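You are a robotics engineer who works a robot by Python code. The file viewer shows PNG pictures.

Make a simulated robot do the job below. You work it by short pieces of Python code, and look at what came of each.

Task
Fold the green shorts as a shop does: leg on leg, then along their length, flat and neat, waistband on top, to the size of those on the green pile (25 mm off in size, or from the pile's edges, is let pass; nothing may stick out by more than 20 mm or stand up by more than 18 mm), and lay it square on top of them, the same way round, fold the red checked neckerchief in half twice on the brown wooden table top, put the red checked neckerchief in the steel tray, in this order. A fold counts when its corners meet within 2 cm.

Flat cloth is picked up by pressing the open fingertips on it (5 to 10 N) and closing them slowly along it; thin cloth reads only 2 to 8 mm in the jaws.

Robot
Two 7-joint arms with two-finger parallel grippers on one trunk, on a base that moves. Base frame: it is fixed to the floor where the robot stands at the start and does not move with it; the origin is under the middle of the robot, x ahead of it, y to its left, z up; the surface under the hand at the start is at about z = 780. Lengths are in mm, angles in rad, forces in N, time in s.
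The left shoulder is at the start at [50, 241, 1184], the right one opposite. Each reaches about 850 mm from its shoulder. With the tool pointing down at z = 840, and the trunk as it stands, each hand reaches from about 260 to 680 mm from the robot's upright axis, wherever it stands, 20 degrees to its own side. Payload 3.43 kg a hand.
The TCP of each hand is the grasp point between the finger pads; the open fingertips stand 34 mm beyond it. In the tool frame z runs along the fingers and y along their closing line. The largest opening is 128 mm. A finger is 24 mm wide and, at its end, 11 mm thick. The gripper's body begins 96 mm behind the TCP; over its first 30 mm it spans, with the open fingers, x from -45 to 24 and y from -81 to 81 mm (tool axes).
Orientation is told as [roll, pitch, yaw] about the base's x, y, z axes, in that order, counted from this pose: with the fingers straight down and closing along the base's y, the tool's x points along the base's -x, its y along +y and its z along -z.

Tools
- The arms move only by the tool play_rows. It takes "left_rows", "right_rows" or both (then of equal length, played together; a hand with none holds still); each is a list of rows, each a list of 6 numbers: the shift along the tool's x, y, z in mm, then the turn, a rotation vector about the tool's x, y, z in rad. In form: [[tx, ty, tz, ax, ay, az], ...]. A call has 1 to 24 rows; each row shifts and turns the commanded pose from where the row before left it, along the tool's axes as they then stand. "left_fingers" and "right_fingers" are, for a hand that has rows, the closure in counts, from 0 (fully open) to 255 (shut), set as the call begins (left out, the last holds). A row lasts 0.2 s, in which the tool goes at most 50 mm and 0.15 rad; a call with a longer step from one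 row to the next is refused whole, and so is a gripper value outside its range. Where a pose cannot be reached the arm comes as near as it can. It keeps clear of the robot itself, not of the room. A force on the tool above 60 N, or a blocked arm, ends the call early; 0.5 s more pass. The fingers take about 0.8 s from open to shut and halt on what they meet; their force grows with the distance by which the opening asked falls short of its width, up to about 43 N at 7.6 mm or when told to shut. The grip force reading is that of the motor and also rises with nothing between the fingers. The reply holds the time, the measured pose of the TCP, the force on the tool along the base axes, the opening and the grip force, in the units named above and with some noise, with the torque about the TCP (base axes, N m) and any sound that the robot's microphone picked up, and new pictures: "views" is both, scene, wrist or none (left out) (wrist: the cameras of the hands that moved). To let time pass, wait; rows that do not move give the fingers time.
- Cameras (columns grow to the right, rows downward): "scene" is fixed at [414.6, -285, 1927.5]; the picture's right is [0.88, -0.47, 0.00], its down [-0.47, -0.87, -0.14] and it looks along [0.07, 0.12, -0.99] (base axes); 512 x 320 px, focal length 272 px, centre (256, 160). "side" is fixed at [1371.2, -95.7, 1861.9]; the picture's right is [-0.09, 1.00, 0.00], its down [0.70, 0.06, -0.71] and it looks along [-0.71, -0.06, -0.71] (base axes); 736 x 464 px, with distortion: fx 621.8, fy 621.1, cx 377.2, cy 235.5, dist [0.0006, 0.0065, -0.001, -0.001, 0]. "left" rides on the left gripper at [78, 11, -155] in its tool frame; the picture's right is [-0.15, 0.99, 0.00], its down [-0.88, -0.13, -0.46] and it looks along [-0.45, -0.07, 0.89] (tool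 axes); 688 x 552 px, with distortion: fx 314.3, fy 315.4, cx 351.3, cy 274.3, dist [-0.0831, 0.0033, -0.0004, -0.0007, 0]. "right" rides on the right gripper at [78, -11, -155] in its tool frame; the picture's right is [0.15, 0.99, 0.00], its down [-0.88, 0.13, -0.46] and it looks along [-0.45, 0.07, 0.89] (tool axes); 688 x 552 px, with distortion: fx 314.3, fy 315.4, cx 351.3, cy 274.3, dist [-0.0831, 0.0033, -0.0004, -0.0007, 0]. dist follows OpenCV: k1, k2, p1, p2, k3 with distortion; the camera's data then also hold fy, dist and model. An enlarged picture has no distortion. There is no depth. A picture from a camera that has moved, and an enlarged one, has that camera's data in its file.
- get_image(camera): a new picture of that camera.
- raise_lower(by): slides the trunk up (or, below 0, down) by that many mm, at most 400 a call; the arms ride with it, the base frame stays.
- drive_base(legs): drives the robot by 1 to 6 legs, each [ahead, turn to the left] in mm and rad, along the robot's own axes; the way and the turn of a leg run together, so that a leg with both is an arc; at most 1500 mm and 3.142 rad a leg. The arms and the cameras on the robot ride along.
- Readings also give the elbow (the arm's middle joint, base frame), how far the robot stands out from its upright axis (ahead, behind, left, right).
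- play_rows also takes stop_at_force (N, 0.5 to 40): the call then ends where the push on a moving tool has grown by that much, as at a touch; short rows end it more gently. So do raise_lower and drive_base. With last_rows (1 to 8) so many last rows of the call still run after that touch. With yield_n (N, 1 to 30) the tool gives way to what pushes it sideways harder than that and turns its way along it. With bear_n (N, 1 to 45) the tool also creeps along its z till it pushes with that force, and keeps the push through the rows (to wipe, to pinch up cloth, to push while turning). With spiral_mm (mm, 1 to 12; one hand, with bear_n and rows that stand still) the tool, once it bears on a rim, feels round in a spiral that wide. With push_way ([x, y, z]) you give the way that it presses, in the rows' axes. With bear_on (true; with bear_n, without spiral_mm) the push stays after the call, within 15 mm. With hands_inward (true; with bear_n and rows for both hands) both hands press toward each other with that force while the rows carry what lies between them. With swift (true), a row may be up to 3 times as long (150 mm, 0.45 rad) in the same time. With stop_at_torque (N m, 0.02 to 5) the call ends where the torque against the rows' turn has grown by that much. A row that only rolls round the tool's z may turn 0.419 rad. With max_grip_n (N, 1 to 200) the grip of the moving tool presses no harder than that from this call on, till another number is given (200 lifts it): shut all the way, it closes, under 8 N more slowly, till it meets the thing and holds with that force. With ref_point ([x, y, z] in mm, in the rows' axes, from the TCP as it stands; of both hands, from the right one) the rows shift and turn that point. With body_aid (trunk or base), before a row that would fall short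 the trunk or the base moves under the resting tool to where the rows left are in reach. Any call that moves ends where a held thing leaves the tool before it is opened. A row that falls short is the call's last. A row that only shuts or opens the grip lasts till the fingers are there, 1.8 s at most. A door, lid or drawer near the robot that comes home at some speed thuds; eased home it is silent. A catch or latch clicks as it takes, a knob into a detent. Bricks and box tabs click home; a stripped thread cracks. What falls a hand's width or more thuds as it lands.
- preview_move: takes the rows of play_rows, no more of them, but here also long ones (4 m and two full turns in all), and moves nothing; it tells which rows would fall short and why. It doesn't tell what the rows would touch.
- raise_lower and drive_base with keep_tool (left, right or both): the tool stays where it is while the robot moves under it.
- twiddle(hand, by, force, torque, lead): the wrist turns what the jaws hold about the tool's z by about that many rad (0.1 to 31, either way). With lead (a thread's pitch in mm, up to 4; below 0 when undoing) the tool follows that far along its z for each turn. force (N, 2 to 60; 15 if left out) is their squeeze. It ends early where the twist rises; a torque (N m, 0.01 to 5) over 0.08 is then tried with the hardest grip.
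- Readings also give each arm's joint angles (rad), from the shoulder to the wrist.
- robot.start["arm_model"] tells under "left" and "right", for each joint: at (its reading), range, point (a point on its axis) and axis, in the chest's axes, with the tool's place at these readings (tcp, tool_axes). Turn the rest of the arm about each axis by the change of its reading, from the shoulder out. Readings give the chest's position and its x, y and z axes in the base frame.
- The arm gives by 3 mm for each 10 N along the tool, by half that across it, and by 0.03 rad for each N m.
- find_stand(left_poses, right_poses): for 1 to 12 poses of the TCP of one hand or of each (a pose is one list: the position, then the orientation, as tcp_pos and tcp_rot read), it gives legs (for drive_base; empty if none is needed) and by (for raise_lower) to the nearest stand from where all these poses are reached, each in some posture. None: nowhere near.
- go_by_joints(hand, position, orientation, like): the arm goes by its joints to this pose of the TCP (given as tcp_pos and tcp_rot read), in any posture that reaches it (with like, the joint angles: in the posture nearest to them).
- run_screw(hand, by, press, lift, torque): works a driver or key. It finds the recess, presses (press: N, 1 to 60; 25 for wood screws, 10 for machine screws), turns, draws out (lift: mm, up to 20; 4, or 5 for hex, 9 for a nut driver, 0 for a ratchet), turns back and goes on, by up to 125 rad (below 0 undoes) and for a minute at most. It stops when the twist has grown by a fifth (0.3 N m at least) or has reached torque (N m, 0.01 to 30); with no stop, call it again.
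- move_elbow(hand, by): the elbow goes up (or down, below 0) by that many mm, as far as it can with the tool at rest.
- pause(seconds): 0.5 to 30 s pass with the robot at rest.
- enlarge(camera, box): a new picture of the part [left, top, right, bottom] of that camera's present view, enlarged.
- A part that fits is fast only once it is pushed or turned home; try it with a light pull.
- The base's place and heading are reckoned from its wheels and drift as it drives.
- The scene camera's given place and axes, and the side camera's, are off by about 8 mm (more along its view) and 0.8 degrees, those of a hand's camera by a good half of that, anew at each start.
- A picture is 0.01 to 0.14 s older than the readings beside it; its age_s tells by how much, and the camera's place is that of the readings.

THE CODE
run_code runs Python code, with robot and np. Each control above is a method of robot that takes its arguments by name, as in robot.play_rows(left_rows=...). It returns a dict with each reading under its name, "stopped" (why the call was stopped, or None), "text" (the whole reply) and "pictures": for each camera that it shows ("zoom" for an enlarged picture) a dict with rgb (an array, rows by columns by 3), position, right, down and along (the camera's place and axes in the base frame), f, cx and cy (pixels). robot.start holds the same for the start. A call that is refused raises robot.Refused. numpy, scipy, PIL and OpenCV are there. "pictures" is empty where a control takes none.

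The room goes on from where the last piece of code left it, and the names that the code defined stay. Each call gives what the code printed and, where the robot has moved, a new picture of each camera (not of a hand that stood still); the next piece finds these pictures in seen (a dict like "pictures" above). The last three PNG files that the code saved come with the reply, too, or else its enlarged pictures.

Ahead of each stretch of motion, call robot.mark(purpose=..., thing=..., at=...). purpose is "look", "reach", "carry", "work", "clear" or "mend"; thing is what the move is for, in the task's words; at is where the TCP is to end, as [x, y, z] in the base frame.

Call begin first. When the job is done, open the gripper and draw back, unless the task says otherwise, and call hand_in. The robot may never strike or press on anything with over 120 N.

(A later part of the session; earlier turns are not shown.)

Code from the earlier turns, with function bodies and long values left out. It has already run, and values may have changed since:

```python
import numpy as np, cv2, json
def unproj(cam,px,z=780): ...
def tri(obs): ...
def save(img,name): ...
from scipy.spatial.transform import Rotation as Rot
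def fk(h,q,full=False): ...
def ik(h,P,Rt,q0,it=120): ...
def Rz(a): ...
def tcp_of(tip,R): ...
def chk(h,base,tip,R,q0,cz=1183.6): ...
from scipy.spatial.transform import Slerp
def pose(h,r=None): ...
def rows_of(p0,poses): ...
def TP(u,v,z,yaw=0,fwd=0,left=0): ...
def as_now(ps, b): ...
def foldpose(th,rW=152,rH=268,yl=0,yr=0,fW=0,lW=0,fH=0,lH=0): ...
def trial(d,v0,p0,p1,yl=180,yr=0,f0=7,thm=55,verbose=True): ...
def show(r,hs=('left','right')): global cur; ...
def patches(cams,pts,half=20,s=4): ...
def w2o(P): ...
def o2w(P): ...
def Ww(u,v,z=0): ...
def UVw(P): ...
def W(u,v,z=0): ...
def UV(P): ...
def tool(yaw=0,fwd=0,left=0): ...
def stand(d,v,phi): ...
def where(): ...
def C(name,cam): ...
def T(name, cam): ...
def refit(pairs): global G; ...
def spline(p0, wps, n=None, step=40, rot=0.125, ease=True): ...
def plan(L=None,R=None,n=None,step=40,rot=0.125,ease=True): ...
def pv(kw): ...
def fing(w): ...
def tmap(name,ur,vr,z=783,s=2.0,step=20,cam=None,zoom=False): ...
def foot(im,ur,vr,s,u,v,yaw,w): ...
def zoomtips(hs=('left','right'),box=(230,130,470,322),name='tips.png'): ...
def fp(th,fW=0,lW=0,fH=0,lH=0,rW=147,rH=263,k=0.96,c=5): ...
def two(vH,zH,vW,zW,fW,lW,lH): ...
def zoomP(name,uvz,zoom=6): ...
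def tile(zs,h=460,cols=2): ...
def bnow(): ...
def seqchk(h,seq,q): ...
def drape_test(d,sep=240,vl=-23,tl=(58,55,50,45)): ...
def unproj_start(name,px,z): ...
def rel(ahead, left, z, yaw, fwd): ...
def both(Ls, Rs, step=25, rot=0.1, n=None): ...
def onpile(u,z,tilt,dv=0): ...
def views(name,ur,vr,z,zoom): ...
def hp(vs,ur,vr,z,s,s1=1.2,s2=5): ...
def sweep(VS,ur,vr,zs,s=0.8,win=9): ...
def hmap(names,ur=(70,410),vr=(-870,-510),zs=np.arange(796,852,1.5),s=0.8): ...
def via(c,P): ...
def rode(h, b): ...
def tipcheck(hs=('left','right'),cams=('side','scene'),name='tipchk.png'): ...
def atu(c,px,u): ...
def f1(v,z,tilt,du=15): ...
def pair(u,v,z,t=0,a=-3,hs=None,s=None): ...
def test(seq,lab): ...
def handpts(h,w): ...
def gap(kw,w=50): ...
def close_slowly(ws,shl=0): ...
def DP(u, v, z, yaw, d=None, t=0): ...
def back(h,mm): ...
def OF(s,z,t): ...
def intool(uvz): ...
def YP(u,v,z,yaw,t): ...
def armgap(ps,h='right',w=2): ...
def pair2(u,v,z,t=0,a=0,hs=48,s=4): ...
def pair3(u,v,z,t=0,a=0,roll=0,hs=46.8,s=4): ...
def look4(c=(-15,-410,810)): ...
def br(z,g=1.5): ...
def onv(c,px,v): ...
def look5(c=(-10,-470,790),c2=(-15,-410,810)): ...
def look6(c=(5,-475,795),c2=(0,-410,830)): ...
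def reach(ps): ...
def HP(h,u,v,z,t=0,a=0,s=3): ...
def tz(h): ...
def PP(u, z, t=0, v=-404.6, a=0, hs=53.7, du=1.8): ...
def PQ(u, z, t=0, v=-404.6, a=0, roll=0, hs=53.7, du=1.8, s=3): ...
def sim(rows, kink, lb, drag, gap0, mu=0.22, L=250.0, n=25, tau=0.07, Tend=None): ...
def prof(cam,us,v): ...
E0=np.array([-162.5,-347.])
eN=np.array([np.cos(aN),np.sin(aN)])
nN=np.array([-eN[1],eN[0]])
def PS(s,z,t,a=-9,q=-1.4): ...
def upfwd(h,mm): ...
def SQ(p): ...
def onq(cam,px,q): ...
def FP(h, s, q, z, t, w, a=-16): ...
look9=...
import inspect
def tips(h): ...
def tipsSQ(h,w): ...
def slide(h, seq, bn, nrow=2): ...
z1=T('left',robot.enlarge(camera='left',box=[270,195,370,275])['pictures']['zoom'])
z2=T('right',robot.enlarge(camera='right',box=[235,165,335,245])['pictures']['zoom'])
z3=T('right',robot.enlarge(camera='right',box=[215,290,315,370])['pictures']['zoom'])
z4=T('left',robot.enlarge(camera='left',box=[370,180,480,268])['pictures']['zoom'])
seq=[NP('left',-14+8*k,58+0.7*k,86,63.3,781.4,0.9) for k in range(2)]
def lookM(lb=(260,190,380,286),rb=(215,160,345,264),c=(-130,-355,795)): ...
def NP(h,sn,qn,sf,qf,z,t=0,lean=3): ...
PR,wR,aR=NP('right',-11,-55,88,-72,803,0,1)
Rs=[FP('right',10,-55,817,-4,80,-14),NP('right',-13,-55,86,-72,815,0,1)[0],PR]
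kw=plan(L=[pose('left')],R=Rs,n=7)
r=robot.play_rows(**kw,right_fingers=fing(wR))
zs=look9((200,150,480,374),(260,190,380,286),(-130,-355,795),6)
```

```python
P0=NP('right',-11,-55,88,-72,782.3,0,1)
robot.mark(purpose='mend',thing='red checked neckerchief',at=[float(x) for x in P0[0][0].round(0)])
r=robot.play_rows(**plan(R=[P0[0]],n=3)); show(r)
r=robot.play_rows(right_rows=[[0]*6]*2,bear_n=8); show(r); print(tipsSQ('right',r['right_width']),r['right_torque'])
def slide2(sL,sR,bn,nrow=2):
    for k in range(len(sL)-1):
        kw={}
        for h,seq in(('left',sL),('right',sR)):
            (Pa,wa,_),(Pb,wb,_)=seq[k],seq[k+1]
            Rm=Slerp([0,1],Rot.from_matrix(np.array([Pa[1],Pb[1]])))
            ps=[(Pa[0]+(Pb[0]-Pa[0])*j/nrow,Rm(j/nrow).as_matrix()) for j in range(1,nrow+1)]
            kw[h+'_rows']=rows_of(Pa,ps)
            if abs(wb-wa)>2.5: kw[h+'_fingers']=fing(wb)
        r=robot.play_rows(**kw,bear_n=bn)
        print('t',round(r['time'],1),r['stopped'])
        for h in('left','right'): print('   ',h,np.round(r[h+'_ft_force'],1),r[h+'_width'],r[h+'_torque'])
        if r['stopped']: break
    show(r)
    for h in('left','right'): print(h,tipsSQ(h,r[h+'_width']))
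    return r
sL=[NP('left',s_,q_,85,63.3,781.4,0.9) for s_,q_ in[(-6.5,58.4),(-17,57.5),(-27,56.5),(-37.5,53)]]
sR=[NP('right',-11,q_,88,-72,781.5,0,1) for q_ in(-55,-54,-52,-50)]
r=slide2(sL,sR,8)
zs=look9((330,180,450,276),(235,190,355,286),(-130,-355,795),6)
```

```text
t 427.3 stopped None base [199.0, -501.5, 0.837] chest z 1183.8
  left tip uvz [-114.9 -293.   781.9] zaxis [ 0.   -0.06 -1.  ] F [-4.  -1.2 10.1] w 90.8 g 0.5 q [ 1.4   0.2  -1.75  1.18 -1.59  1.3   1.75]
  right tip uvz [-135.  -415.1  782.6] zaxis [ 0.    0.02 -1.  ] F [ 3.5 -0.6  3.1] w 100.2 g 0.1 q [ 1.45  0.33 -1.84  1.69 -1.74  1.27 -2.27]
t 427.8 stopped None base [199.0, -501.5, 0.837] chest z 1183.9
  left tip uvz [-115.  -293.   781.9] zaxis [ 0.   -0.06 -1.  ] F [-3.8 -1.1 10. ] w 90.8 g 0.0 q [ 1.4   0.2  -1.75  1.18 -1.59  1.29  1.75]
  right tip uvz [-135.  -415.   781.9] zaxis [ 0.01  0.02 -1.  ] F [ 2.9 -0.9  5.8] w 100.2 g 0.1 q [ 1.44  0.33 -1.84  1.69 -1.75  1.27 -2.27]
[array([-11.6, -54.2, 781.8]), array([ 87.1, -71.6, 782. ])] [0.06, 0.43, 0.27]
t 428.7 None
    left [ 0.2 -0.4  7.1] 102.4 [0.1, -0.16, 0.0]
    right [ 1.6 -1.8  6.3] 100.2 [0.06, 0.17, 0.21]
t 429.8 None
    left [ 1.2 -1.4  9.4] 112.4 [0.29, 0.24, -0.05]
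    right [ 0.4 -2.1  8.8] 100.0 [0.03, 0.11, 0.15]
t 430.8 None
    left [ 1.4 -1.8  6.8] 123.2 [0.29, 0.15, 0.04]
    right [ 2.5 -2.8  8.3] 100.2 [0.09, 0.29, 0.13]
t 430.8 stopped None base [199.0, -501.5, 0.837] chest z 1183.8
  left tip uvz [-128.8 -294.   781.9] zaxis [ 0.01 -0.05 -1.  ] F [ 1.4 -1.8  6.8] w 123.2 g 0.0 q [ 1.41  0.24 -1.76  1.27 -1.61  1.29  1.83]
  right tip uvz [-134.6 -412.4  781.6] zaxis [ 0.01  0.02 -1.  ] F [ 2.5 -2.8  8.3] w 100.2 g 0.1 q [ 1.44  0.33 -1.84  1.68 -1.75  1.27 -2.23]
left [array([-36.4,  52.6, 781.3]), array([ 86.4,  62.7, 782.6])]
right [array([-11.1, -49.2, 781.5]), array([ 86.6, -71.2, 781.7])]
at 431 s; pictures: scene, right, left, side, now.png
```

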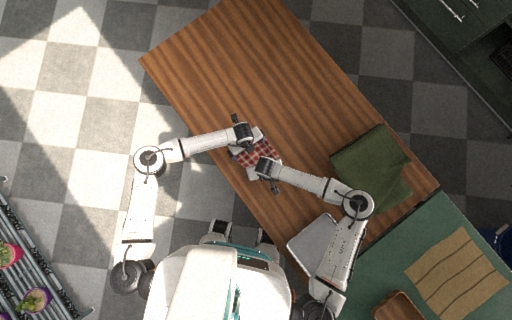

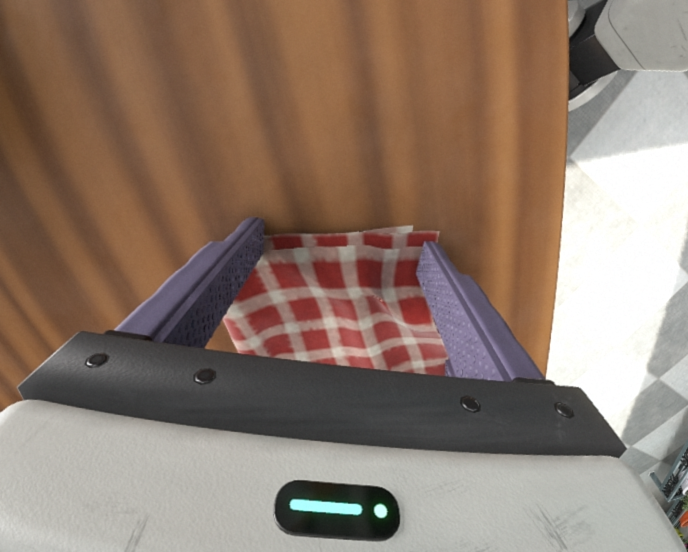

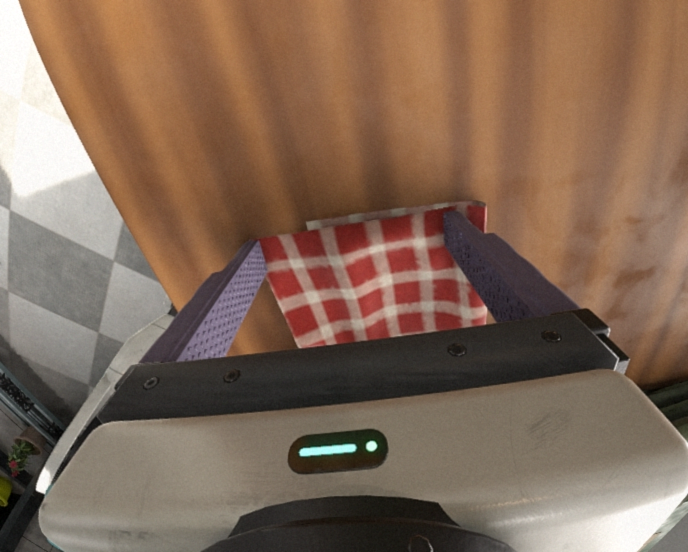

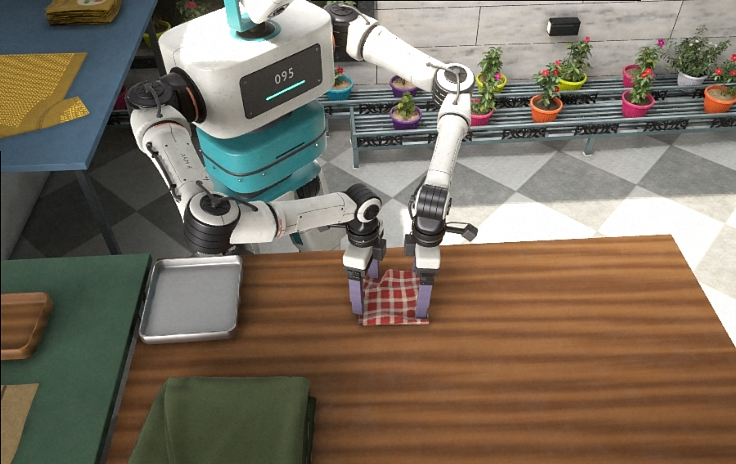

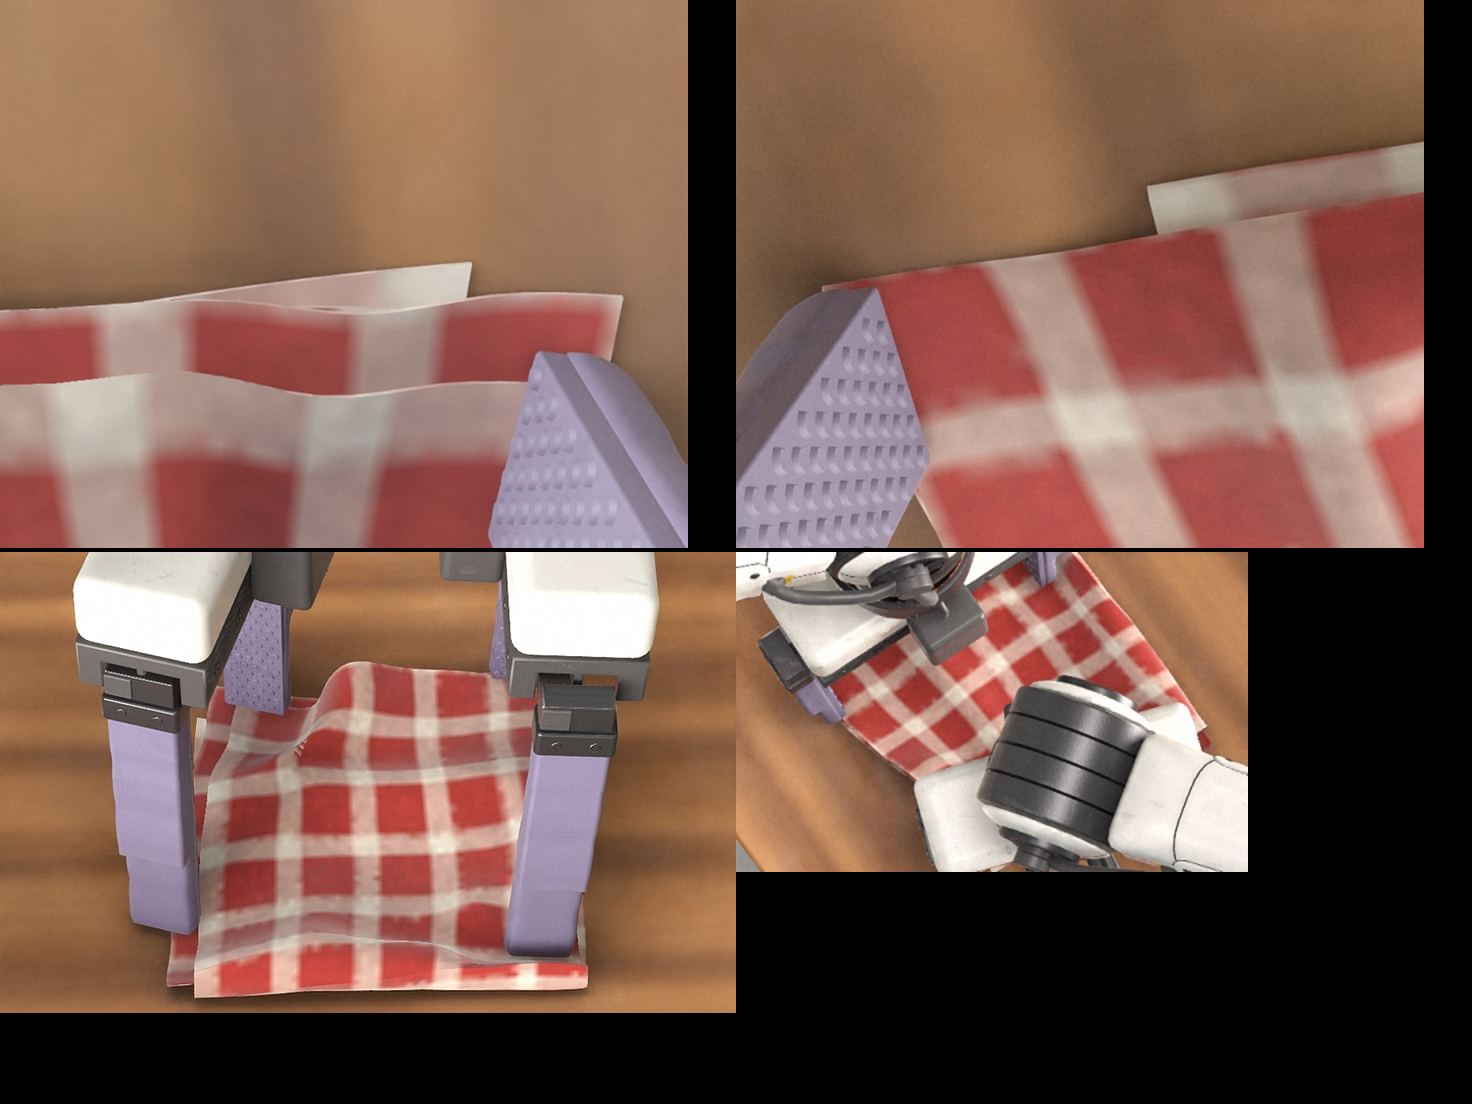

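```python
for n,px in dict(NL=(471,262),FR=(623,296),e=(465,300),Le=(520,382)).items():
    print(n,[SQ(unproj(zs[0],px,z)) for z in (780.5,783)])
for n,px in dict(Mn=(1147-736,186),top=(1157-736,235),Mf=(822-736,287),fin=(876-736,290)).items():
    print(n,[SQ(unproj(zs[1],px,z)) for z in (780.5,783,786)])
z1=T('left',robot.enlarge(camera='left',box=[330,175,510,319])['pictures']['zoom'])
z2=T('right',robot.enlarge(camera='right',box=[230,190,450,366])['pictures']['zoom'])
z3=zoomP('side',(-170,-360,790),12); z4=zoomP('side',(-60,-400,790),12)
save(tile([br(z2,1.3),br(z1,1.4),br(z3,1.2),br(z4,1.2)]),'a.png')
```

```text
NL [array([ -6.3, -70.6, 780.5]), array([ -5.8, -71.5, 783. ])]
FR [array([-23. , -65.5, 780.5]), array([-22.4, -66.5, 783. ])]
e [array([ -5.7, -66.3, 780.5]), array([ -5.3, -67.2, 783. ])]
Le [array([-12.1, -56. , 780.5]), array([-11.6, -57.1, 783. ])]
Mn [array([ -3.3,  72.7, 780.5]), array([ -2.9,  73.6, 783. ]), array([ -2.4,  74.7, 786. ])]
top [array([ -3. ,  66.6, 780.5]), array([ -2.6,  67.6, 783. ]), array([ -2.1,  68.8, 786. ])]
Mf [array([-43.4,  63. , 780.5]), array([-42.5,  64. , 783. ]), array([-41.4,  65.3, 786. ])]
fin [array([-37.1,  62.1, 780.5]), array([-36.3,  63.2, 783. ]), array([-35.3,  64.4, 786. ])]
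at 431 s; pictures: a.png
```

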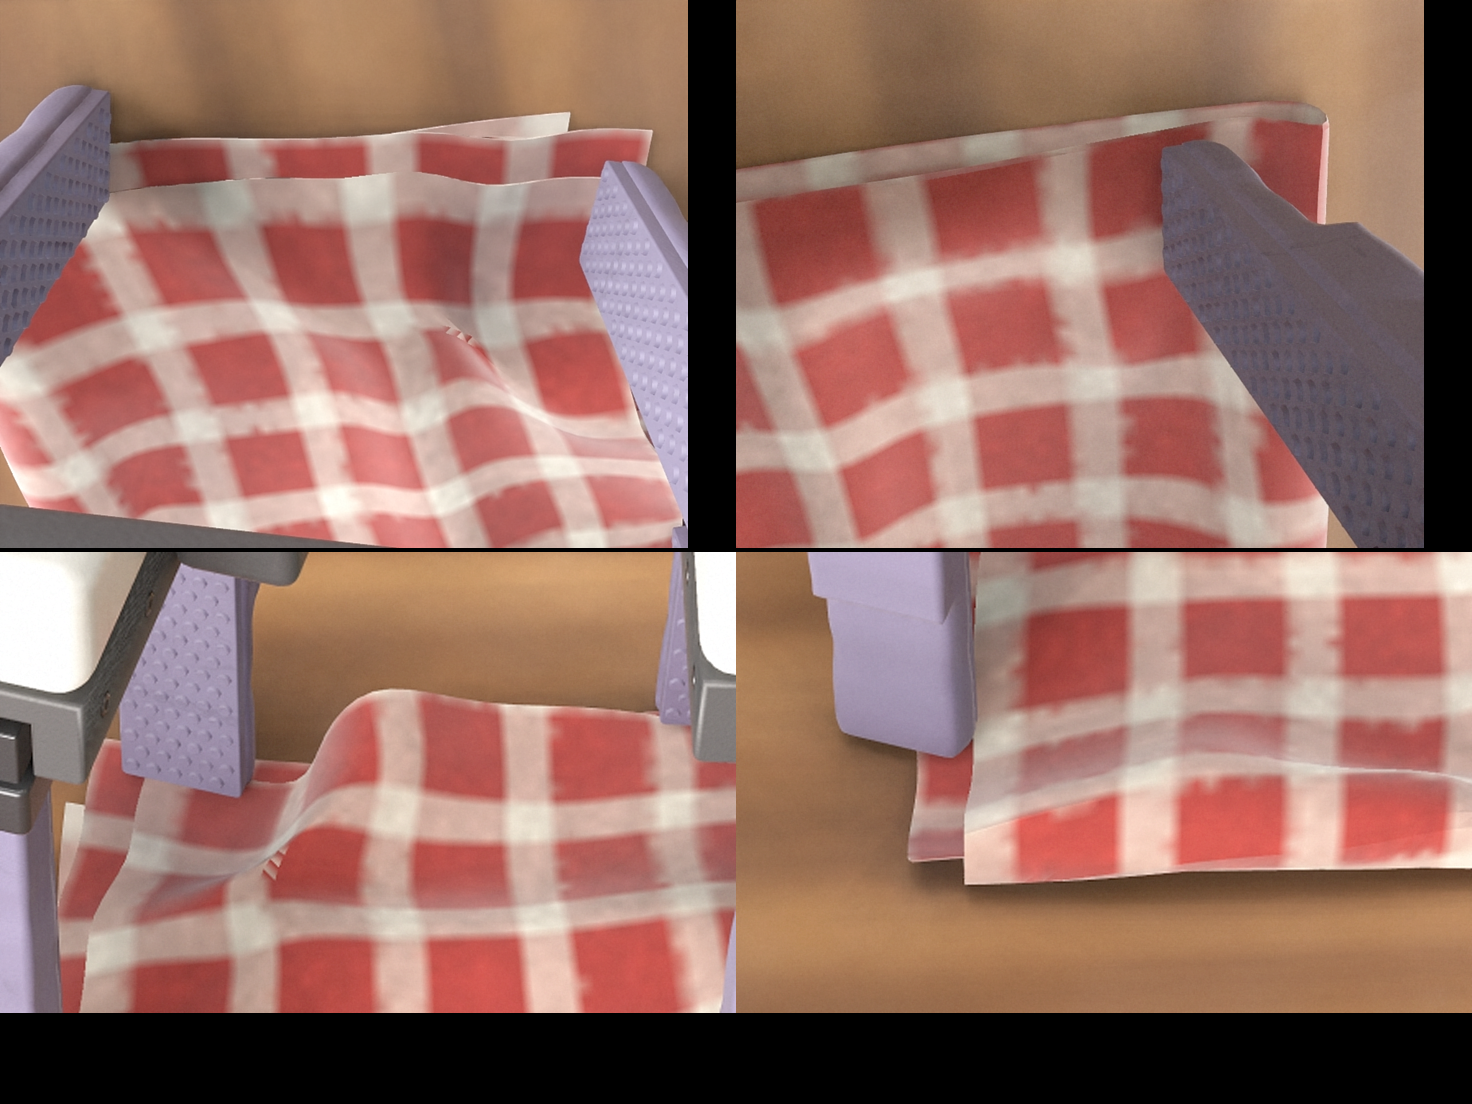

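```python
sL=[NP('left',s_,q_,85,63.3,781.4,0.9) for s_,q_ in[(-37.5,53),(-37.2,49.5)]]
PH,wH,aH=NP('left',5,80,74,72,790,1.8,-2); print(wH,aH)
robot.mark(purpose='mend',thing='red checked neckerchief',at=[float(x) for x in PH[0].round(0)])
r=robot.play_rows(left_rows=rows_of(sL[0][0],[sL[1][0]])+[[0]*6]); show(r)
Lup=NP('left',-37.2,49.5,85,63.3,793,0.9)[0]; Rup=NP('right',-11,-50,88,-72,794,0,1)[0]
r=robot.play_rows(**plan(L=[Lup],R=[Rup],n=1,ease=False))
PRh=NP('right',0,-68,99,-73,806,0,1)[0]
kw=plan(L=[NP('left',-18,66,82,68,798,1.4,0)[0],PH],R=[PRh],n=5); print(gap(kw,100))
r=robot.play_rows(**kw,left_fingers=fing(wH)); show(r); print(tipsSQ('left',r['left_width']))
zs=look9((330,180,490,308),(240,195,360,291),(-130,-355,795),6)
```

```text
69.49651228085182 -15.613460482314757
t 431.3 stopped None base [199.0, -501.5, 0.839] chest z 1183.8
  left tip uvz [-129.3 -294.6  782. ] zaxis [ 0.01 -0.05 -1.  ] F [-0.1 -0.6  6.2] w 123.2 g 0.0 q [ 1.41  0.25 -1.76  1.28 -1.61  1.28  1.85]
  right tip uvz [-134.7 -412.4  781.6] zaxis [ 0.01  0.02 -1.  ] F [ 2.6 -2.9  8.4] w 100.2 g 0.0 q [ 1.44  0.33 -1.84  1.68 -1.75  1.27 -2.23]
[32. 37. 43. 48. 48.]
t 433.5 stopped None base [199.0, -501.5, 0.837] chest z 1183.8
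  left tip uvz [-112.8 -278.6  799.4] zaxis [ 0.04  0.02 -1.  ] F [-1.5 -2.   2.2] w 69.0 g 0.0 q [ 1.45  0.23 -1.76  1.27 -1.65  1.29  1.67]
  right tip uvz [-123.1 -425.6  815.2] zaxis [-0.01  0.01 -1.  ] F [ 0.5 -0.4 -1.3] w 100.2 g 0.2 q [ 1.5   0.4  -1.8   1.74 -1.68  1.31 -2.43]
[array([  4.1,  78.7, 798.3]), array([ 72.7,  71.9, 800.6])]
at 433 s; pictures: scene, right, left, side, now.png
```

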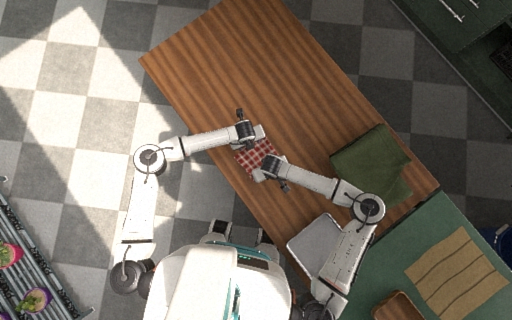

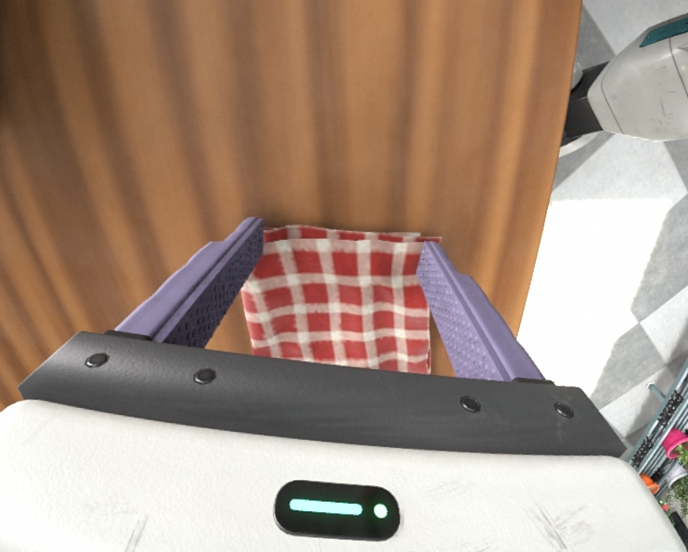

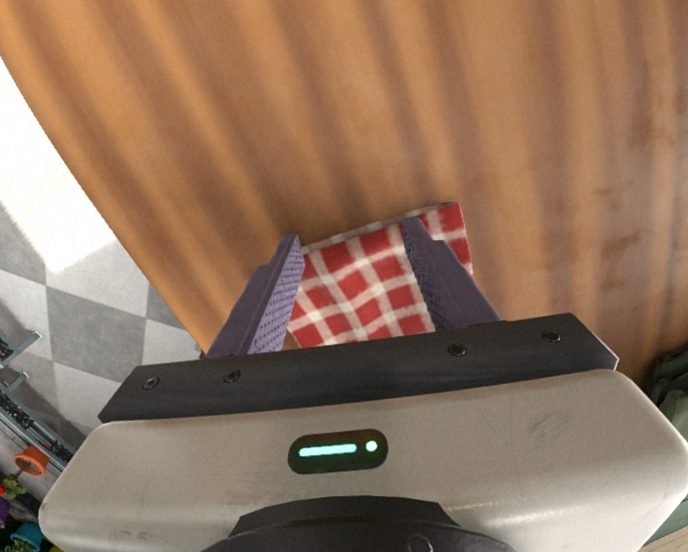

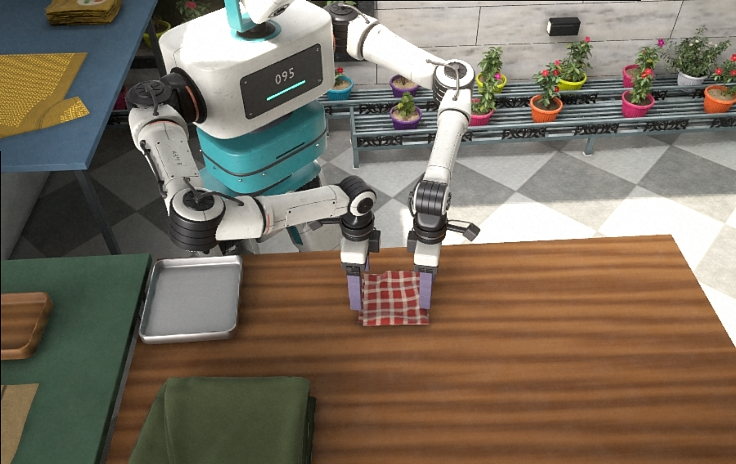

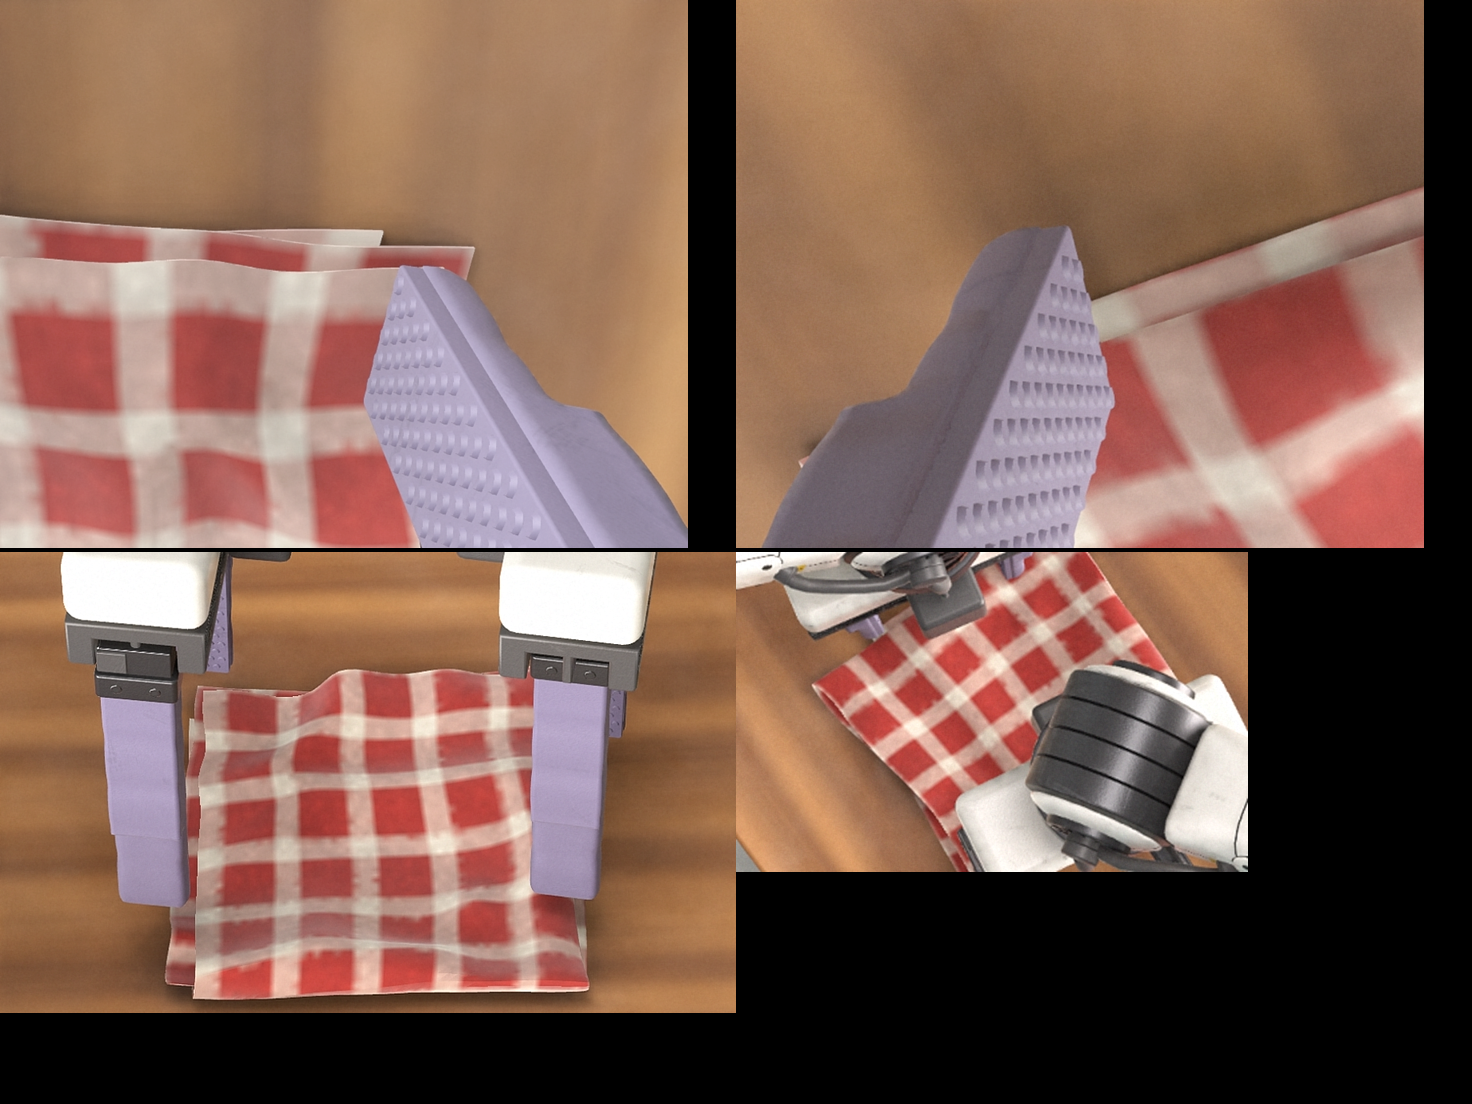

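```python
for n,px in dict(N1=(1092-736,301),N2=(1265-736,238),T1=(1105-736,342),T2=(1290-736,277),Mf=(798-736,461)).items():
    print(n,[SQ(unproj(zs[1],px,z)) for z in (780.5,783,786)])
print('tip corners',[SQ(unproj(zs[1],px,798.3)) for px in[(1070-736,227),(1114-736,405)]])
print('right tip corners',[SQ(unproj(zs[0],px,815.2)) for px in[(402,266),(365,400)]],tipsSQ('right',100.2))
for n,a_,b_ in [('NL',(383,230),(190,166)),('FR',(475,247),(197,135))]:
    print(n,SQ(tri([(zs[0],a_),(zs[2],b_)])))
print('scene Mf',SQ(unproj(zs[3],(812-736,683-552),783)))
z3=zoomP('scene',(-160,-280,782),24); save(tile([br(z3,1.3)]),'a.png')
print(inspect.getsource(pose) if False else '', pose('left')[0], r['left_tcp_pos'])
```

```text
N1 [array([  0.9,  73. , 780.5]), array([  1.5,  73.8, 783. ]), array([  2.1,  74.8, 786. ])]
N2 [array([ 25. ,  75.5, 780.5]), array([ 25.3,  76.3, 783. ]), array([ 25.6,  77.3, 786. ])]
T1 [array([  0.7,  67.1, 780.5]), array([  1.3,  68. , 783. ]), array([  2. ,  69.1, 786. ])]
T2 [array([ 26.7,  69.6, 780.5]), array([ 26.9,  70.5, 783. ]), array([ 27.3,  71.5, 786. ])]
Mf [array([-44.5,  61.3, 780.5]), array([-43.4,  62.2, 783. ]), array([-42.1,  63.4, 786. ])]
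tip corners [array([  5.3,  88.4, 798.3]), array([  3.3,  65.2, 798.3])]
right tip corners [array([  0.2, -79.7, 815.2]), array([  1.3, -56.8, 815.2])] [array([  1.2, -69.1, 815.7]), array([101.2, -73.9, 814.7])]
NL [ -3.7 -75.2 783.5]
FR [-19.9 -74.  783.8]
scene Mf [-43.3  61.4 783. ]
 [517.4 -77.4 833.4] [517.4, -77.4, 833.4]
at 433 s; pictures: a.png
```

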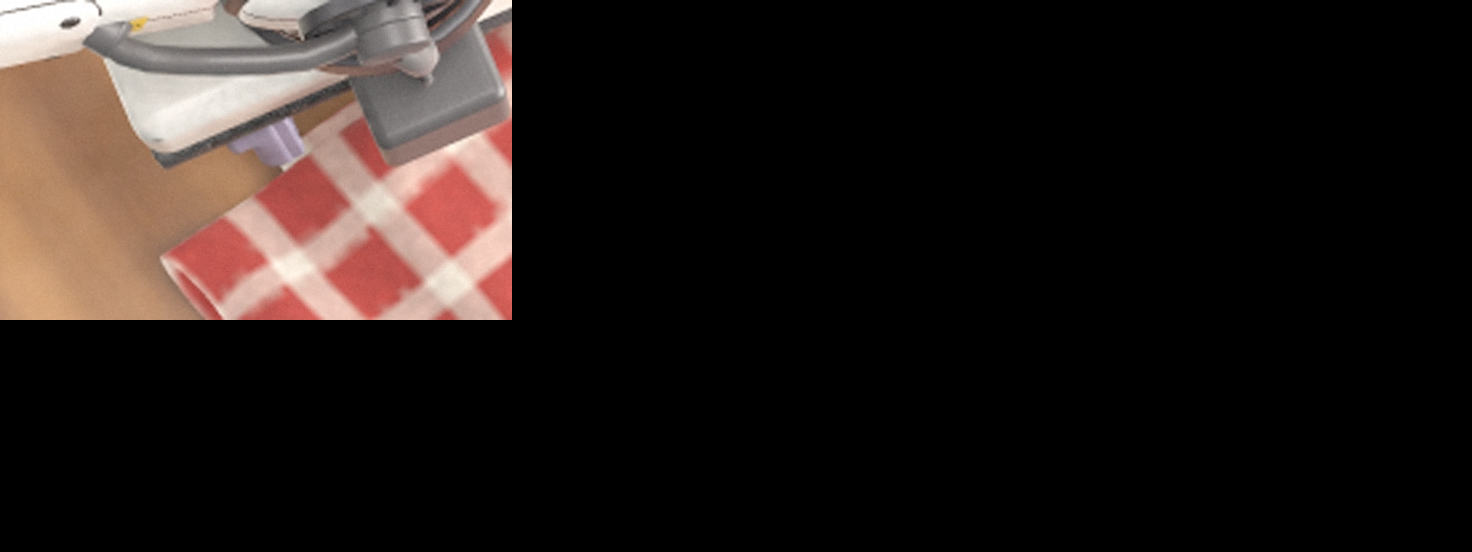

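```python
PH,wH,aH=NP('left',4,82.7,73,77,785.5,1.8,-2); print(wH,aH)
robot.mark(purpose='mend',thing='red checked neckerchief',at=[float(x) for x in PH[0].round(0)])
r=robot.play_rows(**plan(L=[PH],n=3)); show(r); print(tipsSQ('left',r['left_width']))
zs=look9((330,180,490,308),(260,205,340,269),(-130,-355,795),6)
```

```text
69.26921465994303 -13.722406879915757
t 434.6 stopped None base [199.0, -501.5, 0.837] chest z 1183.8
  left tip uvz [-112.  -274.6  786.8] zaxis [ 0.05  0.03 -1.  ] F [-1.8 -1.1  2.4] w 69.0 g 0.1 q [ 1.43  0.22 -1.78  1.25 -1.67  1.27  1.67]
  right tip uvz [-123.2 -425.6  814.8] zaxis [-0.01  0.01 -1.  ] F [ 0.5 -0.4 -1.3] w 100.2 g 0.0 q [ 1.5   0.4  -1.8   1.74 -1.68  1.31 -2.43]
[array([  4.2,  82.4, 785.6]), array([ 72.9,  76.4, 788.1])]
at 435 s; pictures: scene, left, side, now.png
```

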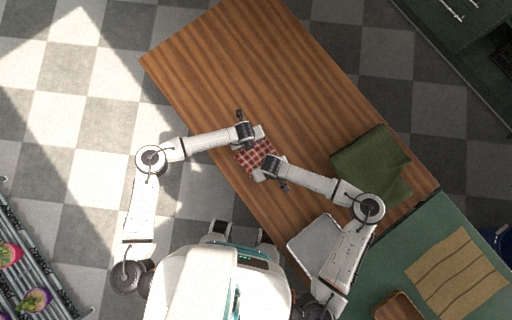

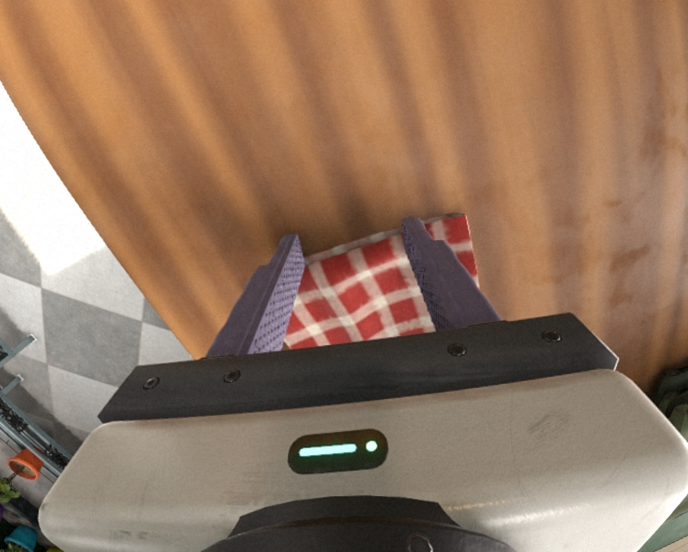

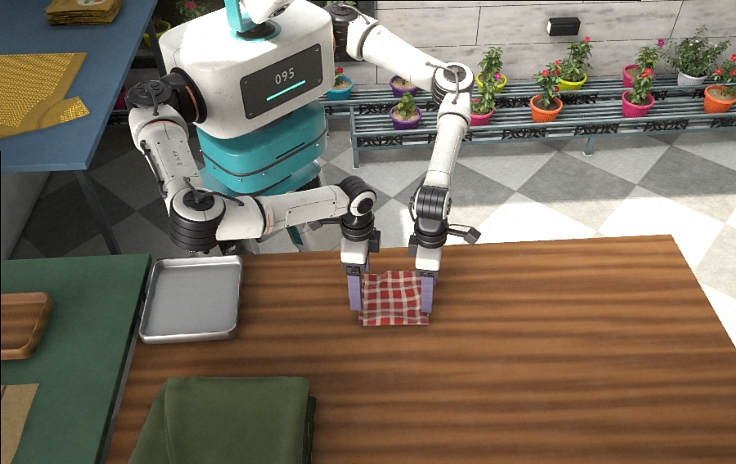

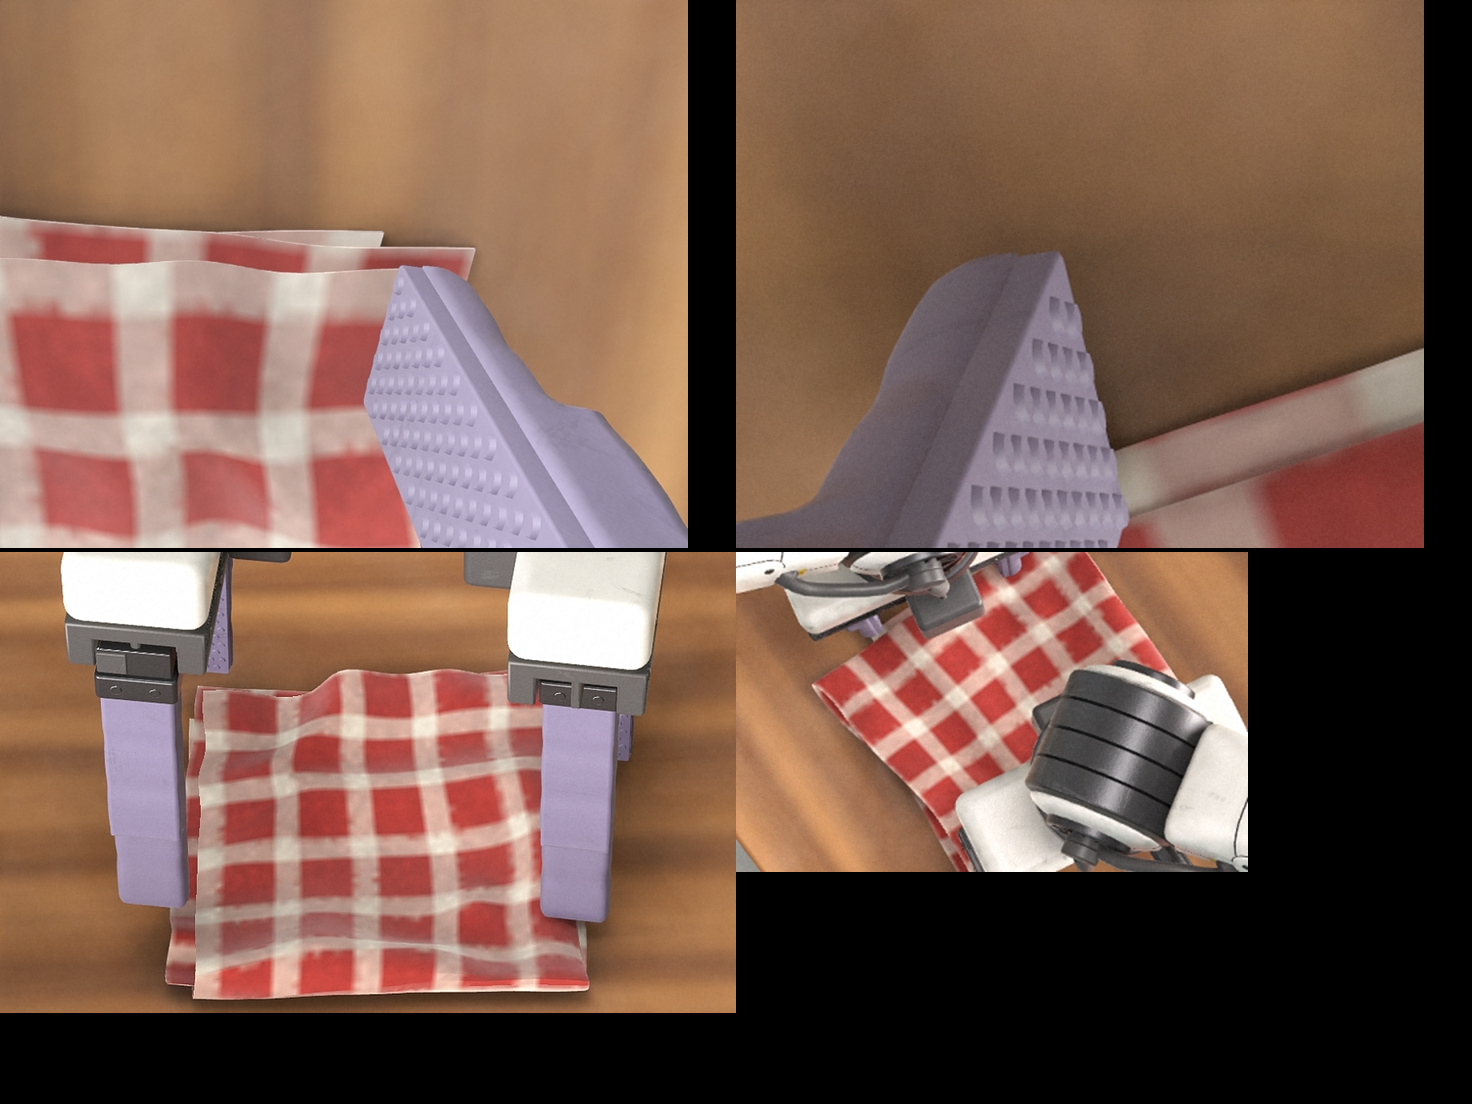

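```python
def tdr(w): return np.degrees(np.arctan(2.1/w))
def SL(sf,qf): return NP('left',4,83.0,sf,qf,781.6,tdr(sf-4),-2)
P0=SL(73,77)
robot.mark(purpose='work',thing='red checked neckerchief',at=[float(x) for x in SL(91,78.3)[0][0].round(0)])
r=robot.play_rows(left_rows=rows_of(pose('left'),[P0[0]])+[[0]*6]*3,bear_n=12); show(r); print(tipsSQ('left',r['left_width']),r['left_torque'])
r=slide('left',[SL(73,77),SL(82,77.6),SL(91,78.3)],12)
zs=look9((250,170,490,362),(220,170,500,394),(-130,-355,795),6)
```

```text
t 435.5 stopped None base [199.0, -501.5, 0.839] chest z 1183.9
  left tip uvz [-111.2 -273.9  782. ] zaxis [ 0.03  0.03 -1.  ] F [-4.6 -2.  11.7] w 69.2 g 0.7 q [ 1.42  0.2  -1.78  1.2  -1.66  1.28  1.65]
  right tip uvz [-123.5 -425.9  815.1] zaxis [-0.01  0.01 -1.  ] F [ 1.6 -0.1 -1.7] w 100.2 g 0.1 q [ 1.5   0.4  -1.8   1.74 -1.68  1.31 -2.43]
[array([  4.8,  83.3, 781.3]), array([ 73.7,  77.1, 782.8])] [0.18, -0.3, -0.16]
t 436.3 stopped None base [199.0, -501.5, 0.839] chest z 1183.8
  left tip uvz [-107.6 -273.7  781.8] zaxis [ 0.02  0.02 -1.  ] F [-4.4 -1.3 12.1] w 78.4 g 1.6 q [ 1.42  0.18 -1.77  1.17 -1.66  1.29  1.65]
  right tip uvz [-123.6 -425.9  815. ] zaxis [-0.01  0.01 -1.  ] F [ 1.6 -0.1 -1.7] w 100.2 g 0.0 q [ 1.5   0.4  -1.8   1.74 -1.68  1.31 -2.43]
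    [array([  3.7,  83.6, 781.2]), array([ 81.9,  78.3, 782.5])] [0.29, 0.09, -0.32]
t 437.2 stopped None base [199.0, -501.5, 0.839] chest z 1183.8
  left tip uvz [-103.1 -274.2  781.9] zaxis [ 0.02  0.03 -1.  ] F [-5.2 -1.5 10. ] w 87.6 g 0.5 q [ 1.42  0.17 -1.77  1.15 -1.66  1.29  1.66]
  right tip uvz [-123.5 -425.8  815.1] zaxis [-0.01  0.01 -1.  ] F [ 1.3 -0.4 -1.6] w 100.2 g 0.1 q [ 1.5   0.4  -1.8   1.74 -1.68  1.31 -2.43]
    [array([  3.5,  83.5, 781.2]), array([ 91. ,  78.9, 782.6])] [0.16, -0.16, -0.18]
at 437 s; pictures: scene, left, side, now.png
```

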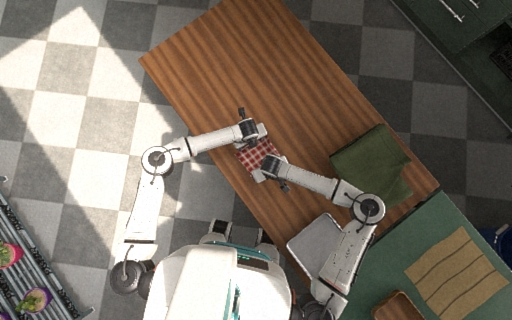

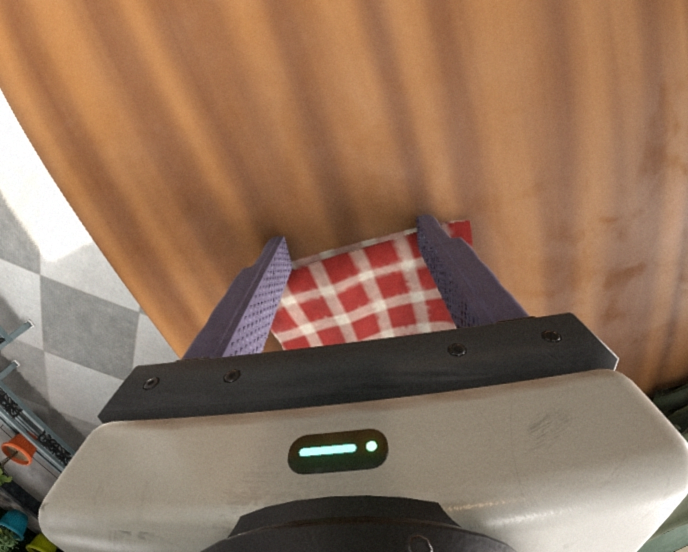

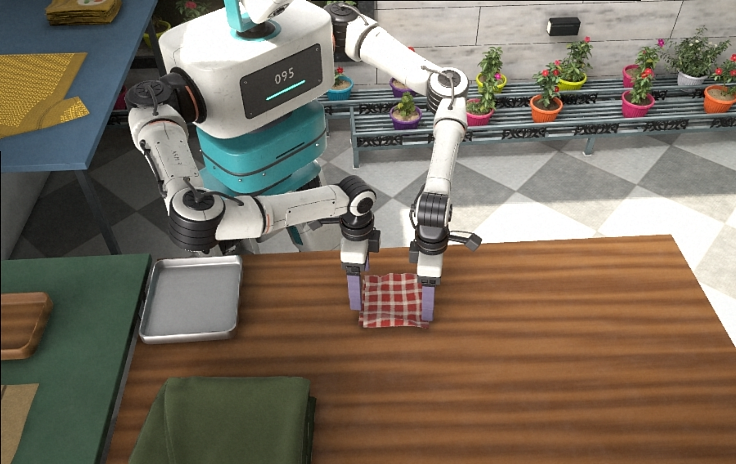

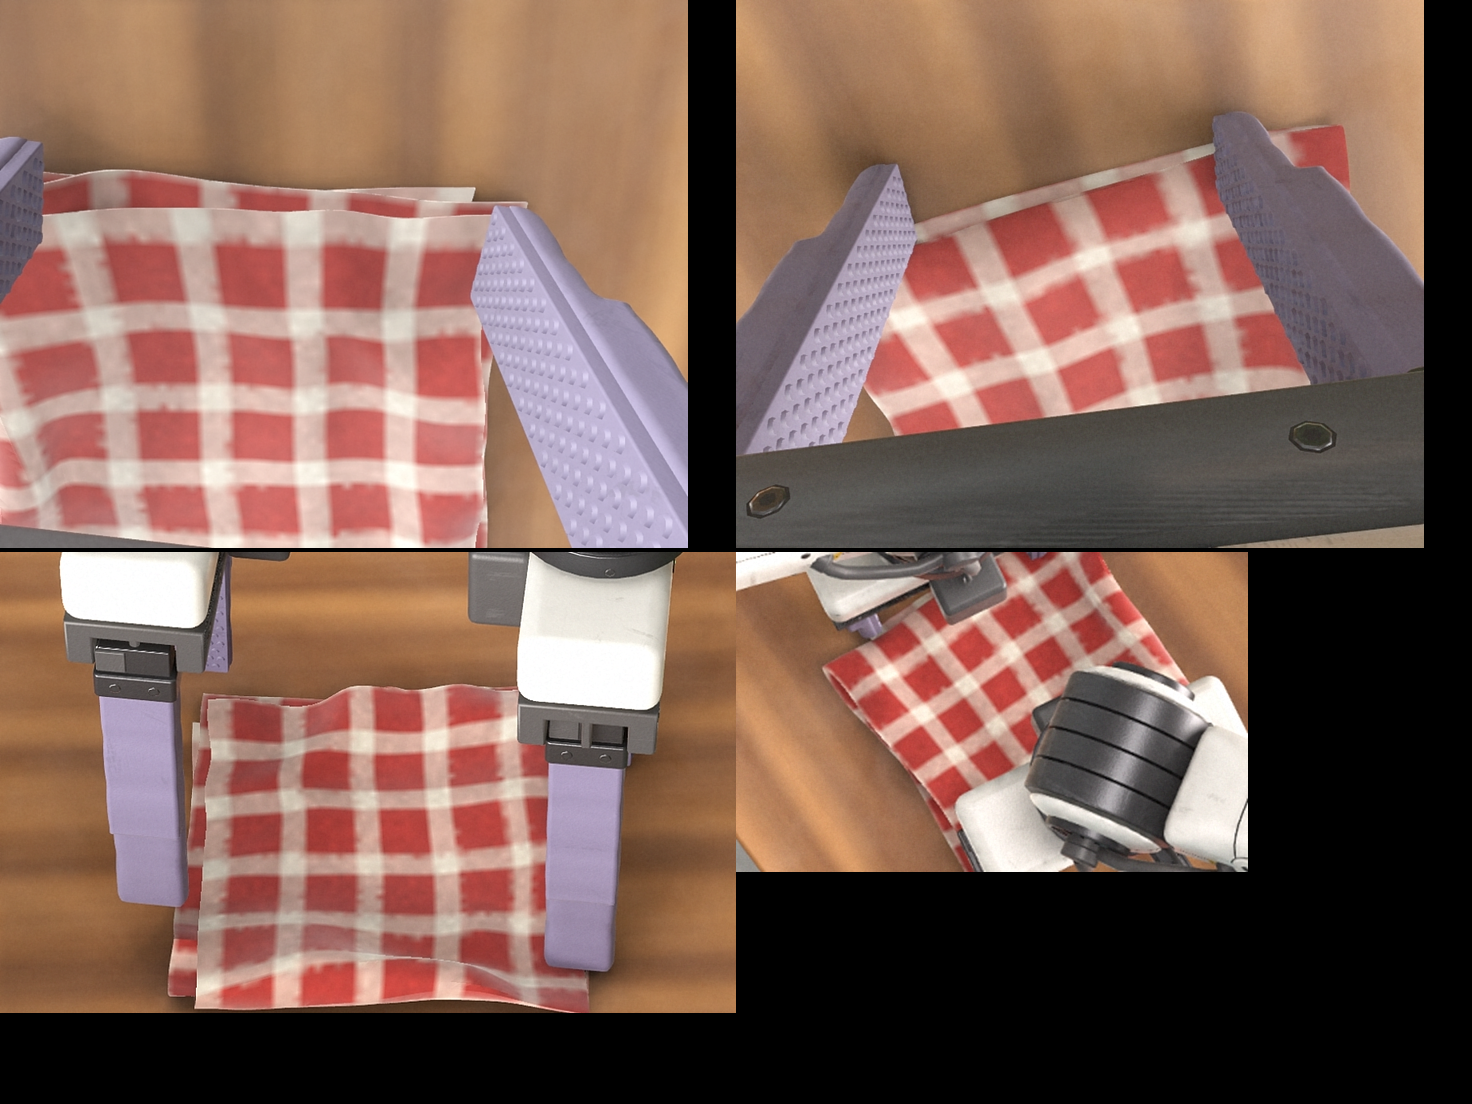

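```python
print('scene Mf',SQ(unproj(zs[3],(822-736,667-552),783)))
z1=T('left',robot.enlarge(camera='left',box=[265,215,365,295])['pictures']['zoom'])
z2=T('left',robot.enlarge(camera='left',box=[390,190,490,270])['pictures']['zoom'])
z3=zoomP('scene',(-160,-280,782),24); z4=zoomP('side',(-50,-300,790),12)
save(tile([br(z1,1.4),br(z2,1.4),br(z3,1.3),br(z4,1.2)]),'a.png')
print('N white start',SQ(unproj(zs[1],(983-736,205),781)),'fold',[SQ(unproj(zs[1],(1342-736,126),z)) for z in (782,788,794)])
for n,a_,b_ in [('NL',(475,187),(193,171)),('FR',(527,203),(203,142))]:
    print(n,SQ(tri([(zs[0],a_),(zs[2],b_)])),SQ(unproj(zs[0],a_,780.5)))
```

```text
scene Mf [-34.6  66.5 783. ]
N white start [ 24.9  76.2 781. ] fold [array([127.1,  78.9, 782. ]), array([125.1,  81.1, 788. ]), array([123.1,  83.2, 794. ])]
NL [ -2.3 -73.8 782.6] [ -3.8 -71.8 780.5]
FR [-16.2 -71.3 784.1] [-18.6 -68.7 780.5]
at 437 s; pictures: a.png
```

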